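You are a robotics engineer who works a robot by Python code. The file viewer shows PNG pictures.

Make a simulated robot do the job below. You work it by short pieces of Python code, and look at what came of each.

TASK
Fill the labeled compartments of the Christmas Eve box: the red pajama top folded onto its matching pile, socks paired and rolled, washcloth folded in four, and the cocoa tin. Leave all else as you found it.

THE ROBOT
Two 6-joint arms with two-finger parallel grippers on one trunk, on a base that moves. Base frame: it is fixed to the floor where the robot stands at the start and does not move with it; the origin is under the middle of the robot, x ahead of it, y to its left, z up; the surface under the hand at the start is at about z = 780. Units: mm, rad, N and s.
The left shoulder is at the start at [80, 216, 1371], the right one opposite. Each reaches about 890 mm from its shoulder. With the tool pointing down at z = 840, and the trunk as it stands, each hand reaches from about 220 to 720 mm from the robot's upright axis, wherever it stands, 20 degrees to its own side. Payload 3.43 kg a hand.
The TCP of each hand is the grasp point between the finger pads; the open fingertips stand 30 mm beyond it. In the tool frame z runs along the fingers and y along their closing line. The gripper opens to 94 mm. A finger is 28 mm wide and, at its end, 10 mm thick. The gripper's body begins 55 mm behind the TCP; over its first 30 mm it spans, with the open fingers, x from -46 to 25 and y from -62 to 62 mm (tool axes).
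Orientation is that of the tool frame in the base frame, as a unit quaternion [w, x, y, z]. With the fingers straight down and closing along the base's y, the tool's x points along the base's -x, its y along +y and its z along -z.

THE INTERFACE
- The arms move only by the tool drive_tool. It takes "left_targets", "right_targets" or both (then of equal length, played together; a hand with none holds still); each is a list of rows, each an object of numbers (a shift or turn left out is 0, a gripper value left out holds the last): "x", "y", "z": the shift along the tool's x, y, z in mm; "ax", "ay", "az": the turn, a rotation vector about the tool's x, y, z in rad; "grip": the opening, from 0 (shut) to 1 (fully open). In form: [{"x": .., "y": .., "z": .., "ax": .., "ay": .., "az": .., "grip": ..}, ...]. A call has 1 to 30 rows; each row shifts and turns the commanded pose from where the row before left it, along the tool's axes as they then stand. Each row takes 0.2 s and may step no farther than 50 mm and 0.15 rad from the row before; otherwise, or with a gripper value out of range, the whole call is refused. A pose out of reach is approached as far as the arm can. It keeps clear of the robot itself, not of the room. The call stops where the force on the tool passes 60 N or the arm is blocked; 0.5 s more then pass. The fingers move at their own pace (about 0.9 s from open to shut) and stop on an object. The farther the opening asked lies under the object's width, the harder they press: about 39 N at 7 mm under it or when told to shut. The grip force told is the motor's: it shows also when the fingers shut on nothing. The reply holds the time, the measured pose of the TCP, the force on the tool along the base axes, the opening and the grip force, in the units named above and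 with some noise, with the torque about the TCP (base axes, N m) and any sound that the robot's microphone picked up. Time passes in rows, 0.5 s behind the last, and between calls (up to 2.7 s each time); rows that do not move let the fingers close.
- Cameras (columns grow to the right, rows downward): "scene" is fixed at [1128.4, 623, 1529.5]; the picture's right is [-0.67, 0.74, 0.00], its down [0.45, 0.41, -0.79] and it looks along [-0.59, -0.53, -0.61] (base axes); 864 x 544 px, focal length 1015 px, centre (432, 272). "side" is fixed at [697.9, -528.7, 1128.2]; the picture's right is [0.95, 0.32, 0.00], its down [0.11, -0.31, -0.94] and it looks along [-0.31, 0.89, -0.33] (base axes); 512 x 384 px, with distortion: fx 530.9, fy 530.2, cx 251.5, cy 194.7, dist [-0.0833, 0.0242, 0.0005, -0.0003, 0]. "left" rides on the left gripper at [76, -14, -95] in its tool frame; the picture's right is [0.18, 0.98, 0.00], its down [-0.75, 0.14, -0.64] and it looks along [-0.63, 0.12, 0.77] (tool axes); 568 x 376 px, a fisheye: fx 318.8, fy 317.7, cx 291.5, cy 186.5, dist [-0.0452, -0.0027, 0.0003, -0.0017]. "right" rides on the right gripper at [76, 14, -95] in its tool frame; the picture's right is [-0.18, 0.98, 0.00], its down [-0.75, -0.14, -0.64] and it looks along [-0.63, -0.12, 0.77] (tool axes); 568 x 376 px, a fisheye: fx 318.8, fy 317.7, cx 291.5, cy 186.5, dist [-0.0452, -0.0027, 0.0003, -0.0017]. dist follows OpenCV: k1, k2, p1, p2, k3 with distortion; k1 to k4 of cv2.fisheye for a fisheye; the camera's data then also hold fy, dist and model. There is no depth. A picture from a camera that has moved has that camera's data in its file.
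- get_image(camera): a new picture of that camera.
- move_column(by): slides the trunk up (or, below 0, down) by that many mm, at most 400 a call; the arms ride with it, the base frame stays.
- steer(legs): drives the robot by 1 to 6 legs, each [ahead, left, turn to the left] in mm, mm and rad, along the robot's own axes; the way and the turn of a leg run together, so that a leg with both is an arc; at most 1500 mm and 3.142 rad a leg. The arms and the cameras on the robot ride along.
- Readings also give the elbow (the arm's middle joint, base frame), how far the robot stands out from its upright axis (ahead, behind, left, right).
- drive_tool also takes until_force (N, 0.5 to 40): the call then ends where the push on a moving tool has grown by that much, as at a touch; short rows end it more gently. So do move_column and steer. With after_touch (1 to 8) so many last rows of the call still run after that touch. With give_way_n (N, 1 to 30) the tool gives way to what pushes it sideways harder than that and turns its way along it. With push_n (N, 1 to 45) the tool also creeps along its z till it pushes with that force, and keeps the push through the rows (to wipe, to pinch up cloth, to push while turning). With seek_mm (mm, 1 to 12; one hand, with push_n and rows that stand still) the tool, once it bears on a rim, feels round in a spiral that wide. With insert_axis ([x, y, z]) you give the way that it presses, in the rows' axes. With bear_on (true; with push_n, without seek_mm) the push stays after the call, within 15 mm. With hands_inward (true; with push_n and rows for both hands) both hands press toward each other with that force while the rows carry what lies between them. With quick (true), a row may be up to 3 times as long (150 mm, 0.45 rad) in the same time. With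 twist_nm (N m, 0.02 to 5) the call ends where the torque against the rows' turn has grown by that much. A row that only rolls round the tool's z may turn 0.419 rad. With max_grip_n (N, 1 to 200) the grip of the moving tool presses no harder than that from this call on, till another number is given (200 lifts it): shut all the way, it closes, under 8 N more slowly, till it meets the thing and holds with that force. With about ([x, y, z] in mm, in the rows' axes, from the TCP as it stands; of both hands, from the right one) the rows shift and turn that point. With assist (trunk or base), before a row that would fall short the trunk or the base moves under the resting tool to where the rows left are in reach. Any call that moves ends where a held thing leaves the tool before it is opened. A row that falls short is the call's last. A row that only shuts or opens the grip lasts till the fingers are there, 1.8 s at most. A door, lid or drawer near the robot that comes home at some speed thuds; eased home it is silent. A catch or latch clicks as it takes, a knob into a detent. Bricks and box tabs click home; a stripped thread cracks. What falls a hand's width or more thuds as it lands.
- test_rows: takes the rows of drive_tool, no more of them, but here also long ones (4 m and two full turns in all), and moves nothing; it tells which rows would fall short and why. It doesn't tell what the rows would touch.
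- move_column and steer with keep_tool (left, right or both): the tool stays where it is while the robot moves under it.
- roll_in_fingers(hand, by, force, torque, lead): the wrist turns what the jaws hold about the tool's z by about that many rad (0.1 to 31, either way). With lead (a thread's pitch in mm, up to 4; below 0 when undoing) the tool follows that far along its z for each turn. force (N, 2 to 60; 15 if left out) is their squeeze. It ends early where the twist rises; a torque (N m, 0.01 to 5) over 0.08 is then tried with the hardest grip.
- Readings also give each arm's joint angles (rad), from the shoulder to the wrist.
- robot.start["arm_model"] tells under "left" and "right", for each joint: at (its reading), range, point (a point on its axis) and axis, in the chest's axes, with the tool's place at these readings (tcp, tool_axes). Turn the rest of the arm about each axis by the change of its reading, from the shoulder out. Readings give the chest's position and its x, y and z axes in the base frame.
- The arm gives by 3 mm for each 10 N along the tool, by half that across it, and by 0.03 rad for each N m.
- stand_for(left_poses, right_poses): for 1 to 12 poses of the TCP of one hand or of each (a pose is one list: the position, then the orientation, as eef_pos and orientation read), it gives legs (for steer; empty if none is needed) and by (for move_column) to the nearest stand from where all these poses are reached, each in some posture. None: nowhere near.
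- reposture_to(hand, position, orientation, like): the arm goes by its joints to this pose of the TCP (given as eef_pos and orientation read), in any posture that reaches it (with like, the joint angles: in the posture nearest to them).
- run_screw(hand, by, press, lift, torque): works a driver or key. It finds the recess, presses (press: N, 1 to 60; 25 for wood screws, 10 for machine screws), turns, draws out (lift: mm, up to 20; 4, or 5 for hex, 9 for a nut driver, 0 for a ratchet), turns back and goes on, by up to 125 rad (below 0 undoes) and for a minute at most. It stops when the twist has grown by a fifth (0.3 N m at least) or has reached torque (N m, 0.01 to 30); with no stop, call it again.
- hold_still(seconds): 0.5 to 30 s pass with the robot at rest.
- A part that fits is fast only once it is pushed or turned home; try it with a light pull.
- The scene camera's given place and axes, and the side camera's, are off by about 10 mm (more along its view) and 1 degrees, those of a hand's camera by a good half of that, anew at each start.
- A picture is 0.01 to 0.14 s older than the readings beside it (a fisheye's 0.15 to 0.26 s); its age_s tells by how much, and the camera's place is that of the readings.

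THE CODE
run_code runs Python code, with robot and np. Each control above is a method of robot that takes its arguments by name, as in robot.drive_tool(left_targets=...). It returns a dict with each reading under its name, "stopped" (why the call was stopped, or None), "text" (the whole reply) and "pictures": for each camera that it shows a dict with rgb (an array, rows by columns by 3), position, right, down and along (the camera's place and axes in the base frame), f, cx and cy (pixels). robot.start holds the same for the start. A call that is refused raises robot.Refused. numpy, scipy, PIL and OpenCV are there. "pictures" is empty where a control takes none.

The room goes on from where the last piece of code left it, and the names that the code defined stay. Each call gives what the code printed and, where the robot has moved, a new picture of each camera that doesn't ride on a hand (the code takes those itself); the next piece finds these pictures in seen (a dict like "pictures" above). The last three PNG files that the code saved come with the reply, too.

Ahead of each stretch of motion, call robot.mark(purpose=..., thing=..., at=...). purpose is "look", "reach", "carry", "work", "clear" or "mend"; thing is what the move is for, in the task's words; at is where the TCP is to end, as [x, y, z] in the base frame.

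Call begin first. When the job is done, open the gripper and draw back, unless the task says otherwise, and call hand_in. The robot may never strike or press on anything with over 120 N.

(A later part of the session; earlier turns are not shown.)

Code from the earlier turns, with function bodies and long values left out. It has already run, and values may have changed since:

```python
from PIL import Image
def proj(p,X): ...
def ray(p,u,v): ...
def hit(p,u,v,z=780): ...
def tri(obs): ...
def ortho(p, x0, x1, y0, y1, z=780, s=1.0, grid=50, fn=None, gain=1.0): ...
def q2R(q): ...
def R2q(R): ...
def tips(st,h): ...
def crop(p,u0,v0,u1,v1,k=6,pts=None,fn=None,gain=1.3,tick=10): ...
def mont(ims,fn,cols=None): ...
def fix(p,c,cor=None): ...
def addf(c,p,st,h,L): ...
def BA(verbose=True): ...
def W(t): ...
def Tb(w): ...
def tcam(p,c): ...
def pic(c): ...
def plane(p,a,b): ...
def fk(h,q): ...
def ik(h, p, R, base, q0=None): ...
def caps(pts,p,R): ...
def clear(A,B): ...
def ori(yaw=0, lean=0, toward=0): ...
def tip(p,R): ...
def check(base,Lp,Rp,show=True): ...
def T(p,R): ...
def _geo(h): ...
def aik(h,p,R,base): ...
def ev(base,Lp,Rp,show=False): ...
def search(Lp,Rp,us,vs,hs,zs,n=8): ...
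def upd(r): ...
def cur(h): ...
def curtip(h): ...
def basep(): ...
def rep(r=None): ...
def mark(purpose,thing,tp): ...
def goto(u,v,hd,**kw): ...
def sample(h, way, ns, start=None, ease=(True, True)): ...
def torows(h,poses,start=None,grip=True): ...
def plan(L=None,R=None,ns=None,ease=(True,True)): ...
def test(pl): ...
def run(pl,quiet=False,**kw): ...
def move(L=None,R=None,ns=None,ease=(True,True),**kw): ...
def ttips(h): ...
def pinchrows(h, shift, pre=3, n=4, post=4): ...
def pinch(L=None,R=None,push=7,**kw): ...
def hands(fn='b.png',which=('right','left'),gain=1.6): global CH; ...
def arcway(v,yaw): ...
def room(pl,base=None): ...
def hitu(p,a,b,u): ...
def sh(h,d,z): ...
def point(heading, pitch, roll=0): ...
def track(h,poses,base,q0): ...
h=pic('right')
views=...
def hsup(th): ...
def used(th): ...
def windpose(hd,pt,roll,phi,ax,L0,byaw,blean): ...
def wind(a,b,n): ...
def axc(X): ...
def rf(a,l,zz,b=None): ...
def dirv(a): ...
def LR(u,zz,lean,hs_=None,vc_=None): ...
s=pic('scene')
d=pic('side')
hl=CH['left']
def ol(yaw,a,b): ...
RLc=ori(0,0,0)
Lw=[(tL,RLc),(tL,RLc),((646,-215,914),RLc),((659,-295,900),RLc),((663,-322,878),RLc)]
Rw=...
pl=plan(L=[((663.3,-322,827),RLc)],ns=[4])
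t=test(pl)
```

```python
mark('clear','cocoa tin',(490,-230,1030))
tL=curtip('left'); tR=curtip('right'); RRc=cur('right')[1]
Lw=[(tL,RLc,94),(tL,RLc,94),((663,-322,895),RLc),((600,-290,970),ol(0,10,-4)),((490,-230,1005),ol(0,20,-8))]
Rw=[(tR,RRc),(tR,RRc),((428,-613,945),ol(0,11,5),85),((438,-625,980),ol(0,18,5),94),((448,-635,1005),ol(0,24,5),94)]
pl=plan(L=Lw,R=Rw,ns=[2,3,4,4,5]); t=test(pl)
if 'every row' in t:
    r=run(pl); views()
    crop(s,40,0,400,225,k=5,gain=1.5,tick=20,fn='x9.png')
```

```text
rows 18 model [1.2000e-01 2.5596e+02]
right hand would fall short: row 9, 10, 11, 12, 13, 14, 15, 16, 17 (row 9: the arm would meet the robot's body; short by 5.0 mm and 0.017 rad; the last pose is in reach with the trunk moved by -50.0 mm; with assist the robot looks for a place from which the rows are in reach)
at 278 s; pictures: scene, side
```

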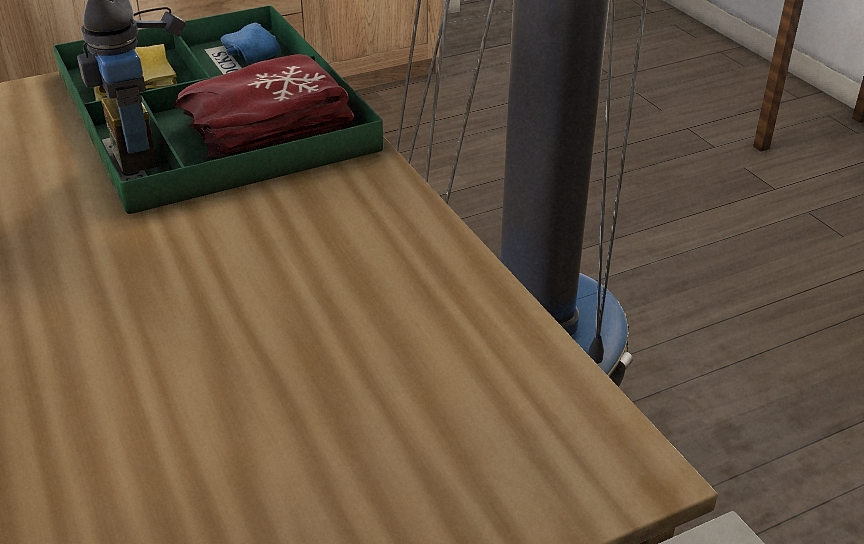

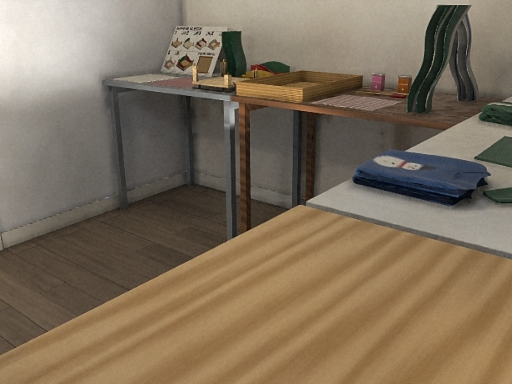

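```python
Rw=[(tR,RRc),(tR,RRc),((442,-617,945),ol(0,9,5),85),((475,-635,980),ol(0,15,6),94),((498,-650,1005),ol(0,20,7),94)]
pl=plan(L=Lw,R=Rw,ns=[2,3,4,4,5]); t=test(pl)
if 'every row' in t:
    r=run(pl); views()
    crop(s,40,0,400,225,k=5,gain=1.5,tick=20,fn='x9.png')
```

```text
rows 18 model [1.2000e-01 2.5494e+02]
every row is in reach
["left joints allow a turn about the tool's z of: [3.316, -2.443]", "right joints allow a turn about the tool's z of: [3.491, -2.443]"]
left tip [ 489.8 -230.3 1005. ] z [ 0.34 -0.14 -0.93] y [ 0.02  0.99 -0.15] open 93.9 gf 0.0 F [0.1 1.2 0.4]
right tip [ 497.1 -649.8 1005.8] z [ 0.34  0.12 -0.93] y [-0.02  0.99  0.12] open 91.6 gf 0.0 F [ 0.6 -0.2  2.5]
base [ 1.0330e+02 -3.0060e+02  3.0000e-01  1.4607e+03] t 282.4
at 282 s; pictures: scene, side, b.png, x9.png
```

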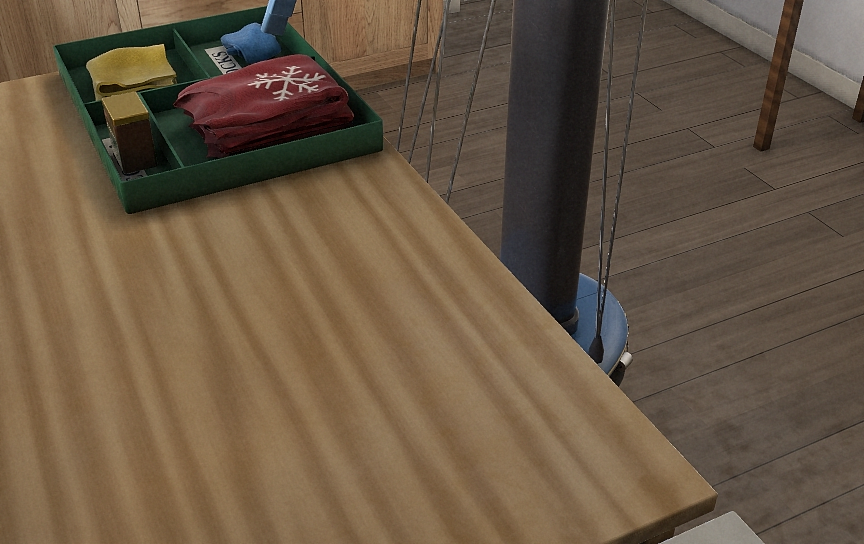

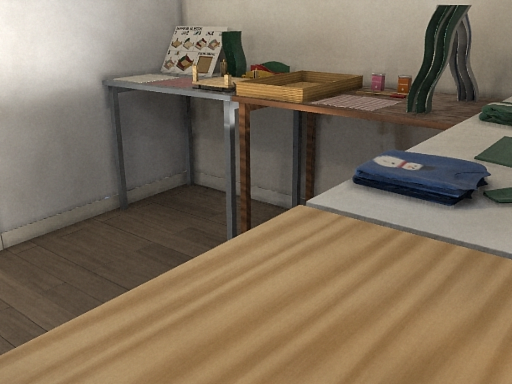

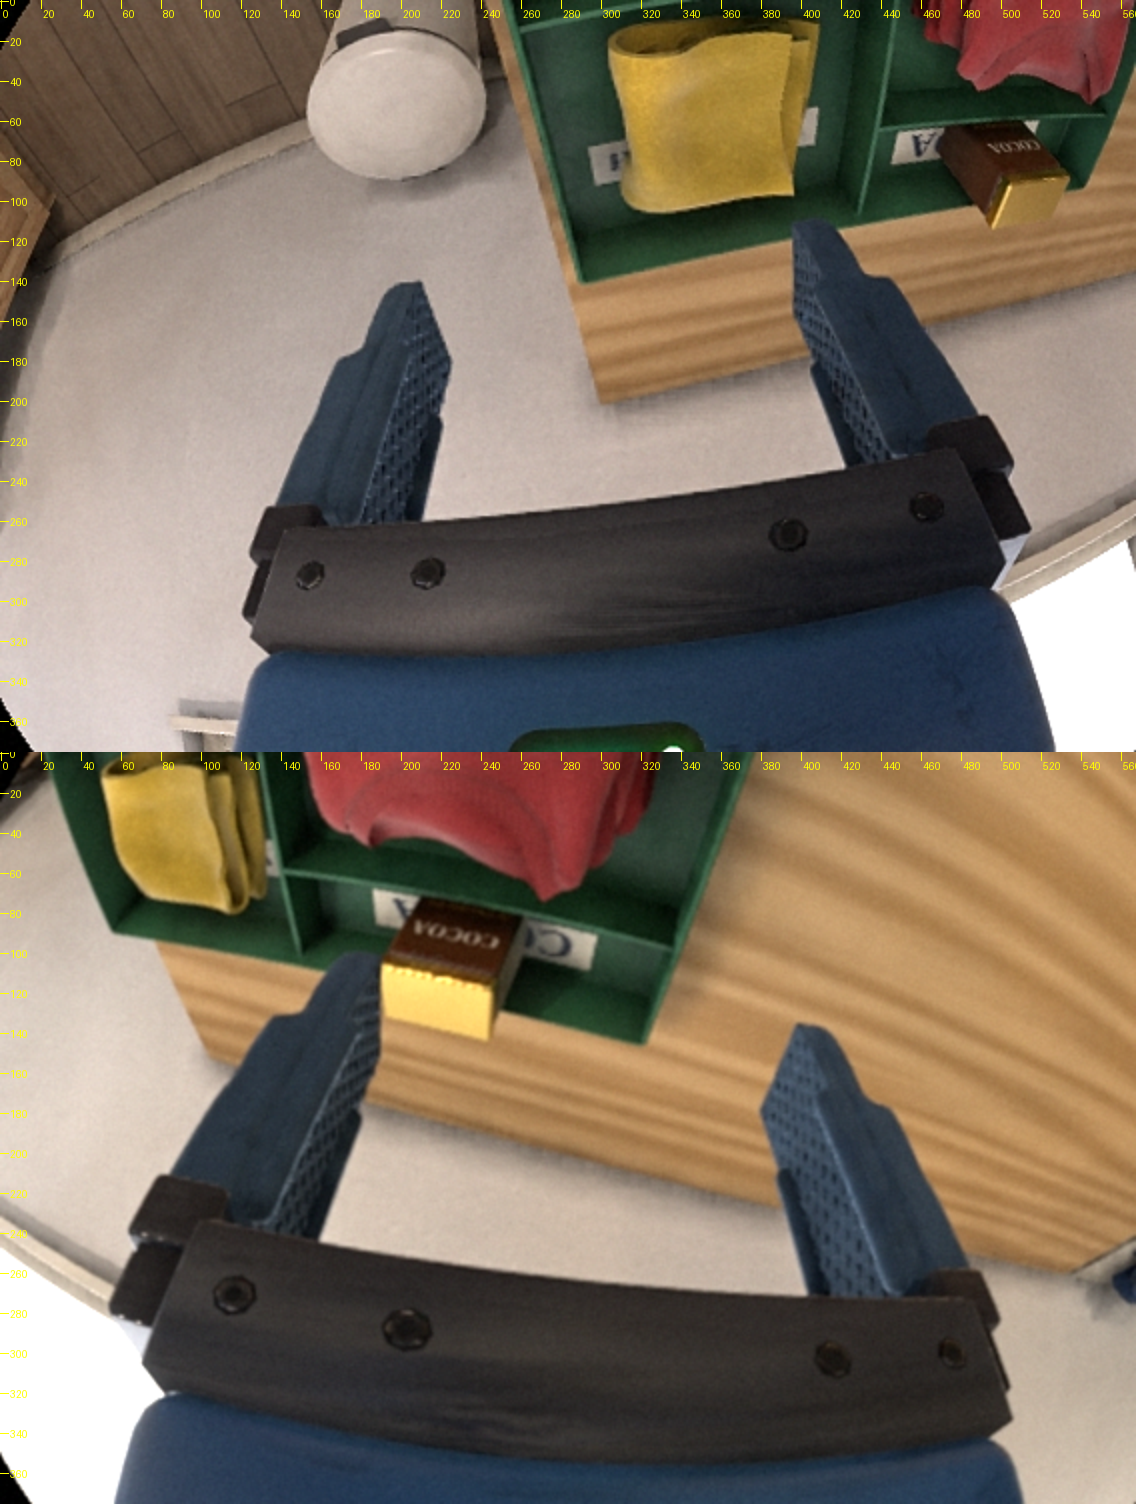

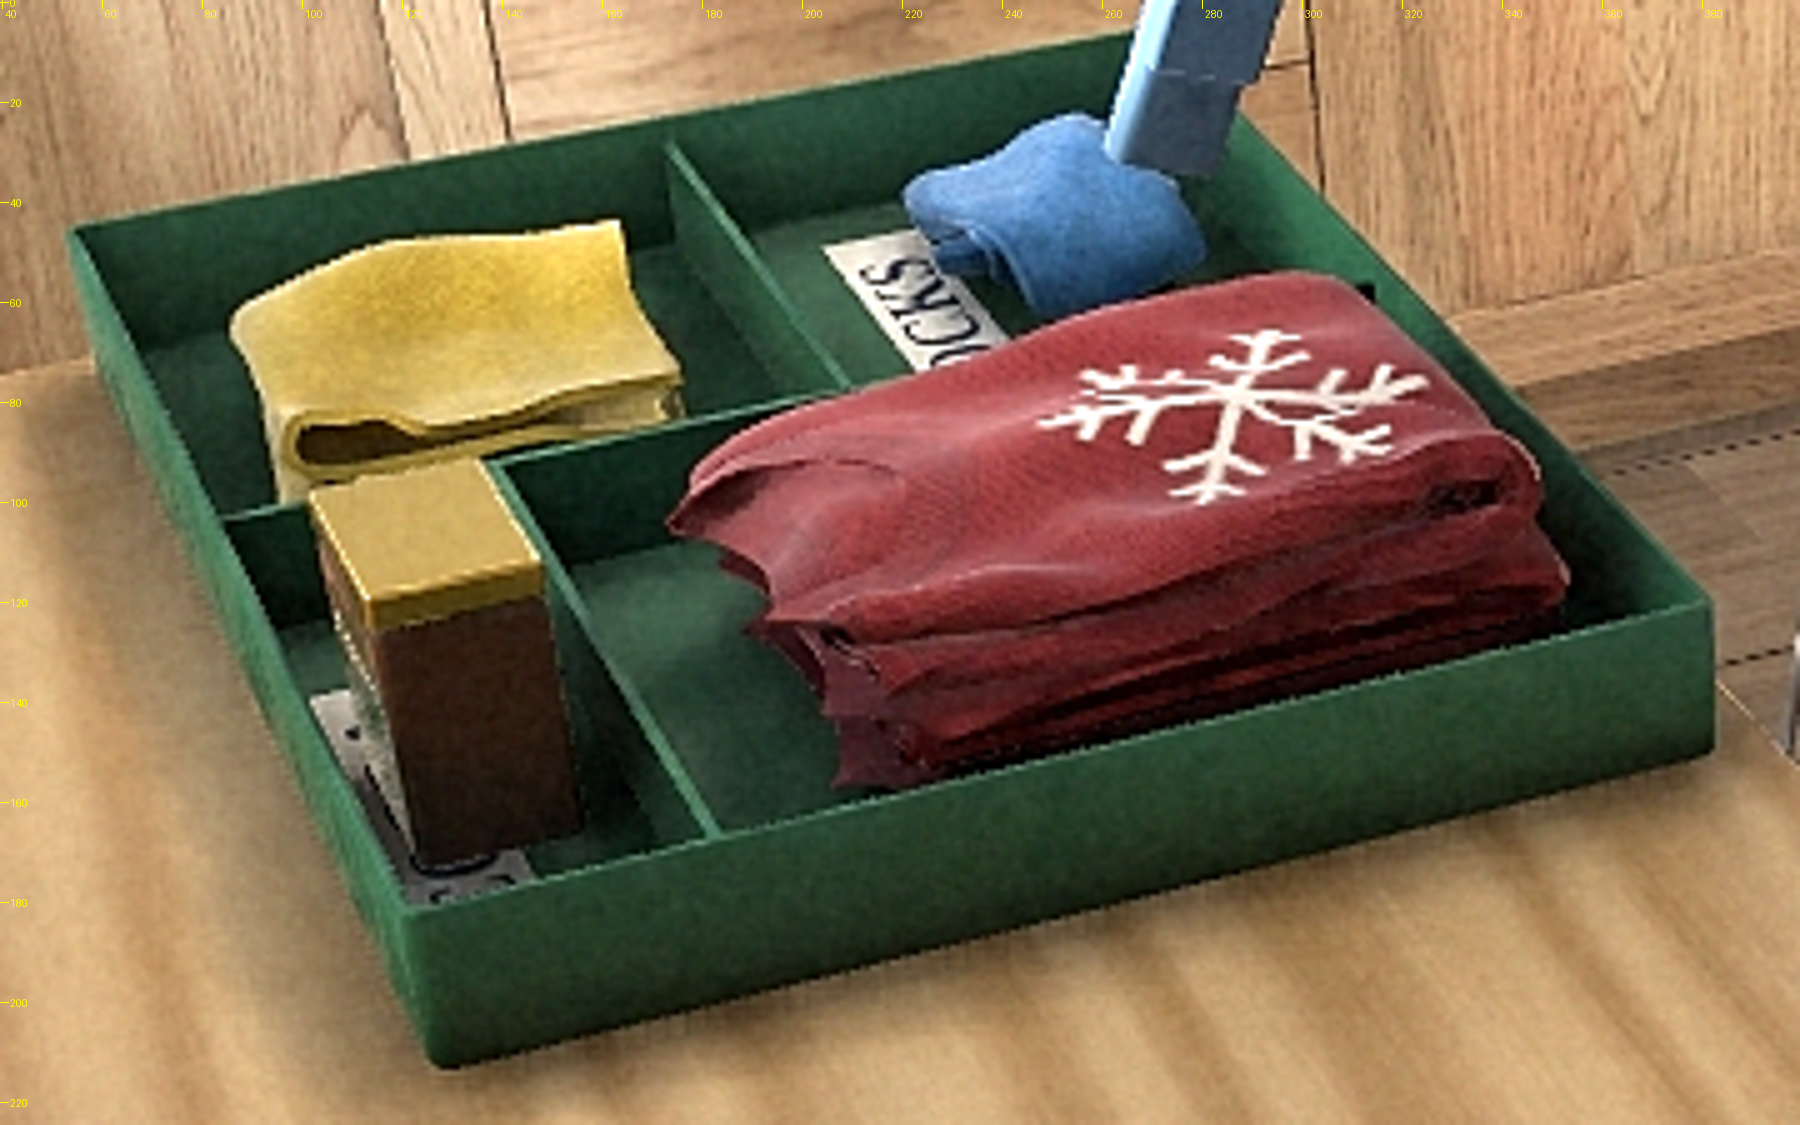

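```python
p0=robot.start['pictures']
mont([Image.fromarray(p0['scene']['rgb']),Image.fromarray(s['rgb']),Image.fromarray(p0['side']['rgb']).resize((725,544)),Image.fromarray(d['rgb']).resize((725,544))],'y0.png',2)
ortho(h,510,740,-680,-420,z=802,s=4,gain=1.4,fn='y1.png')
```

```text
at 282 s; pictures: y0.png, y1.png
```

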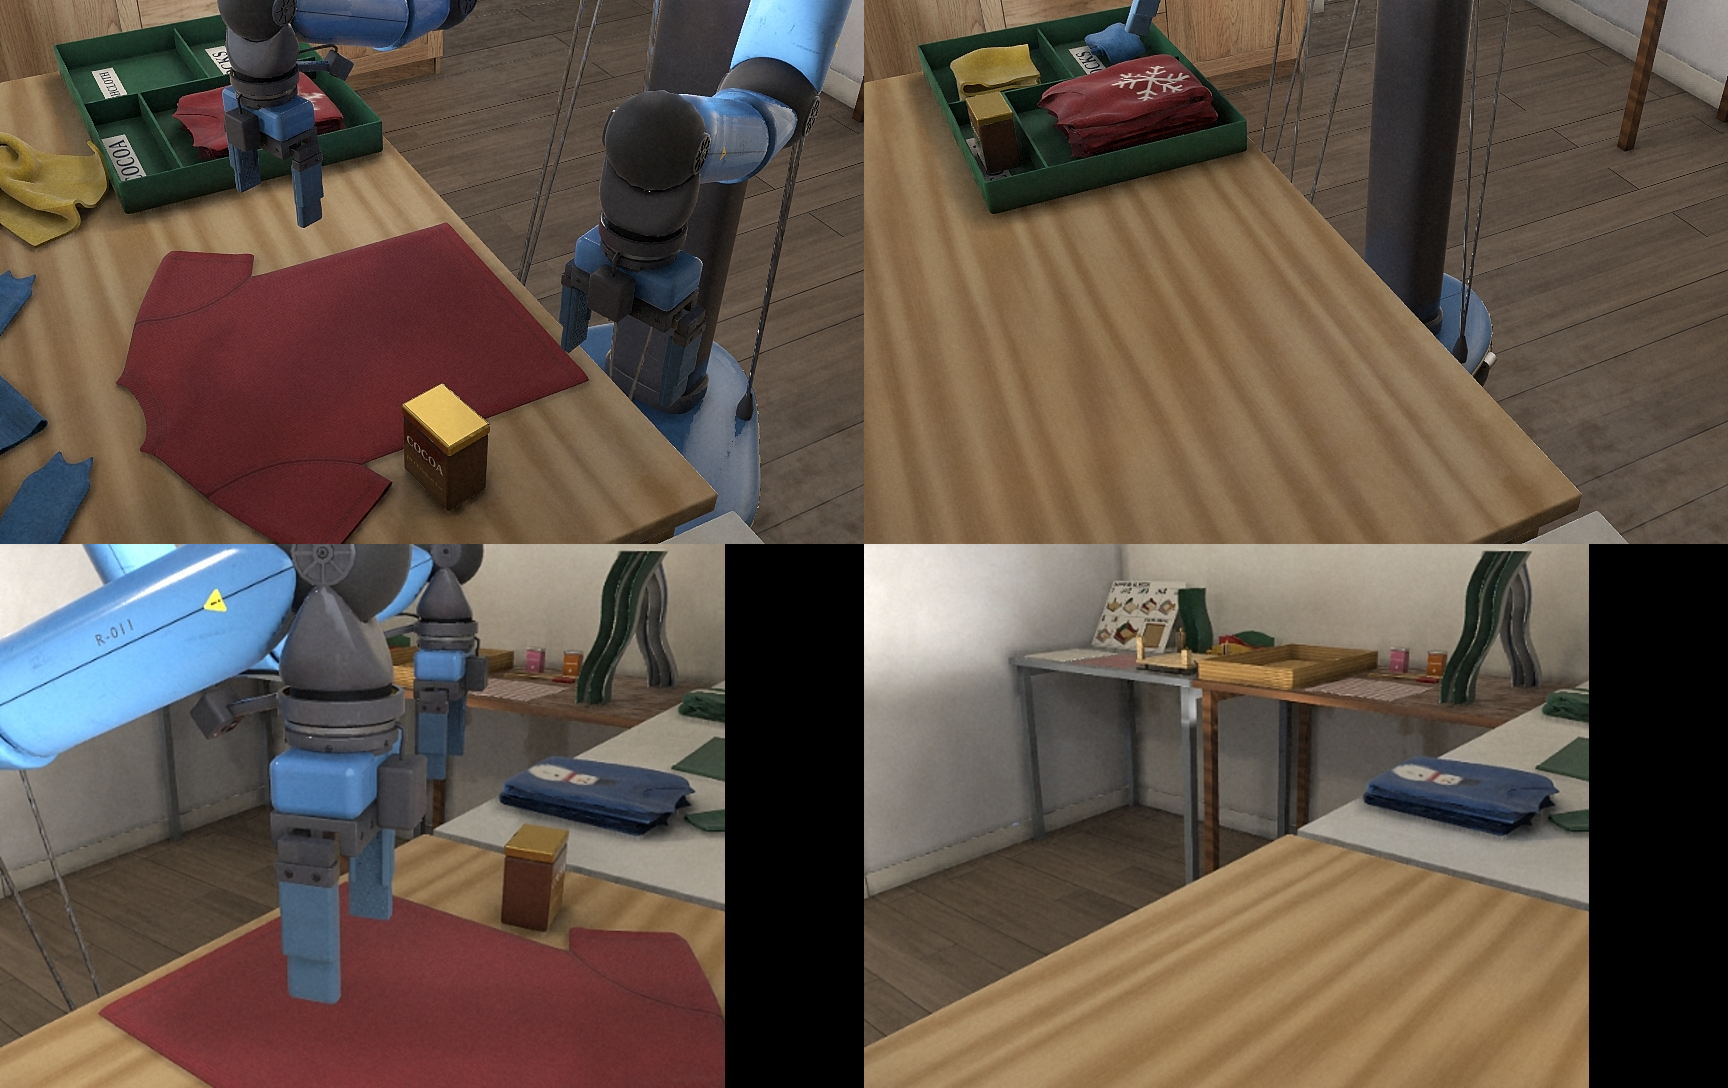

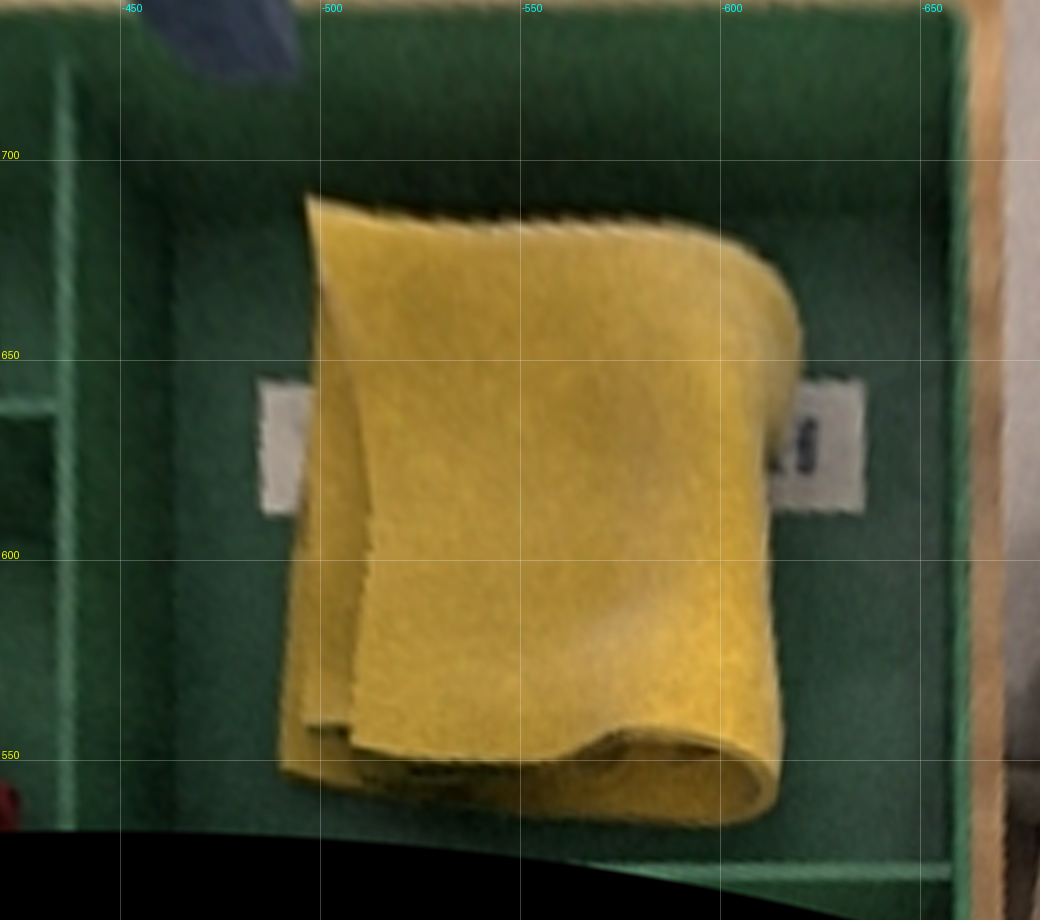

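Request:
hand_in()

```text
Handed in.
```

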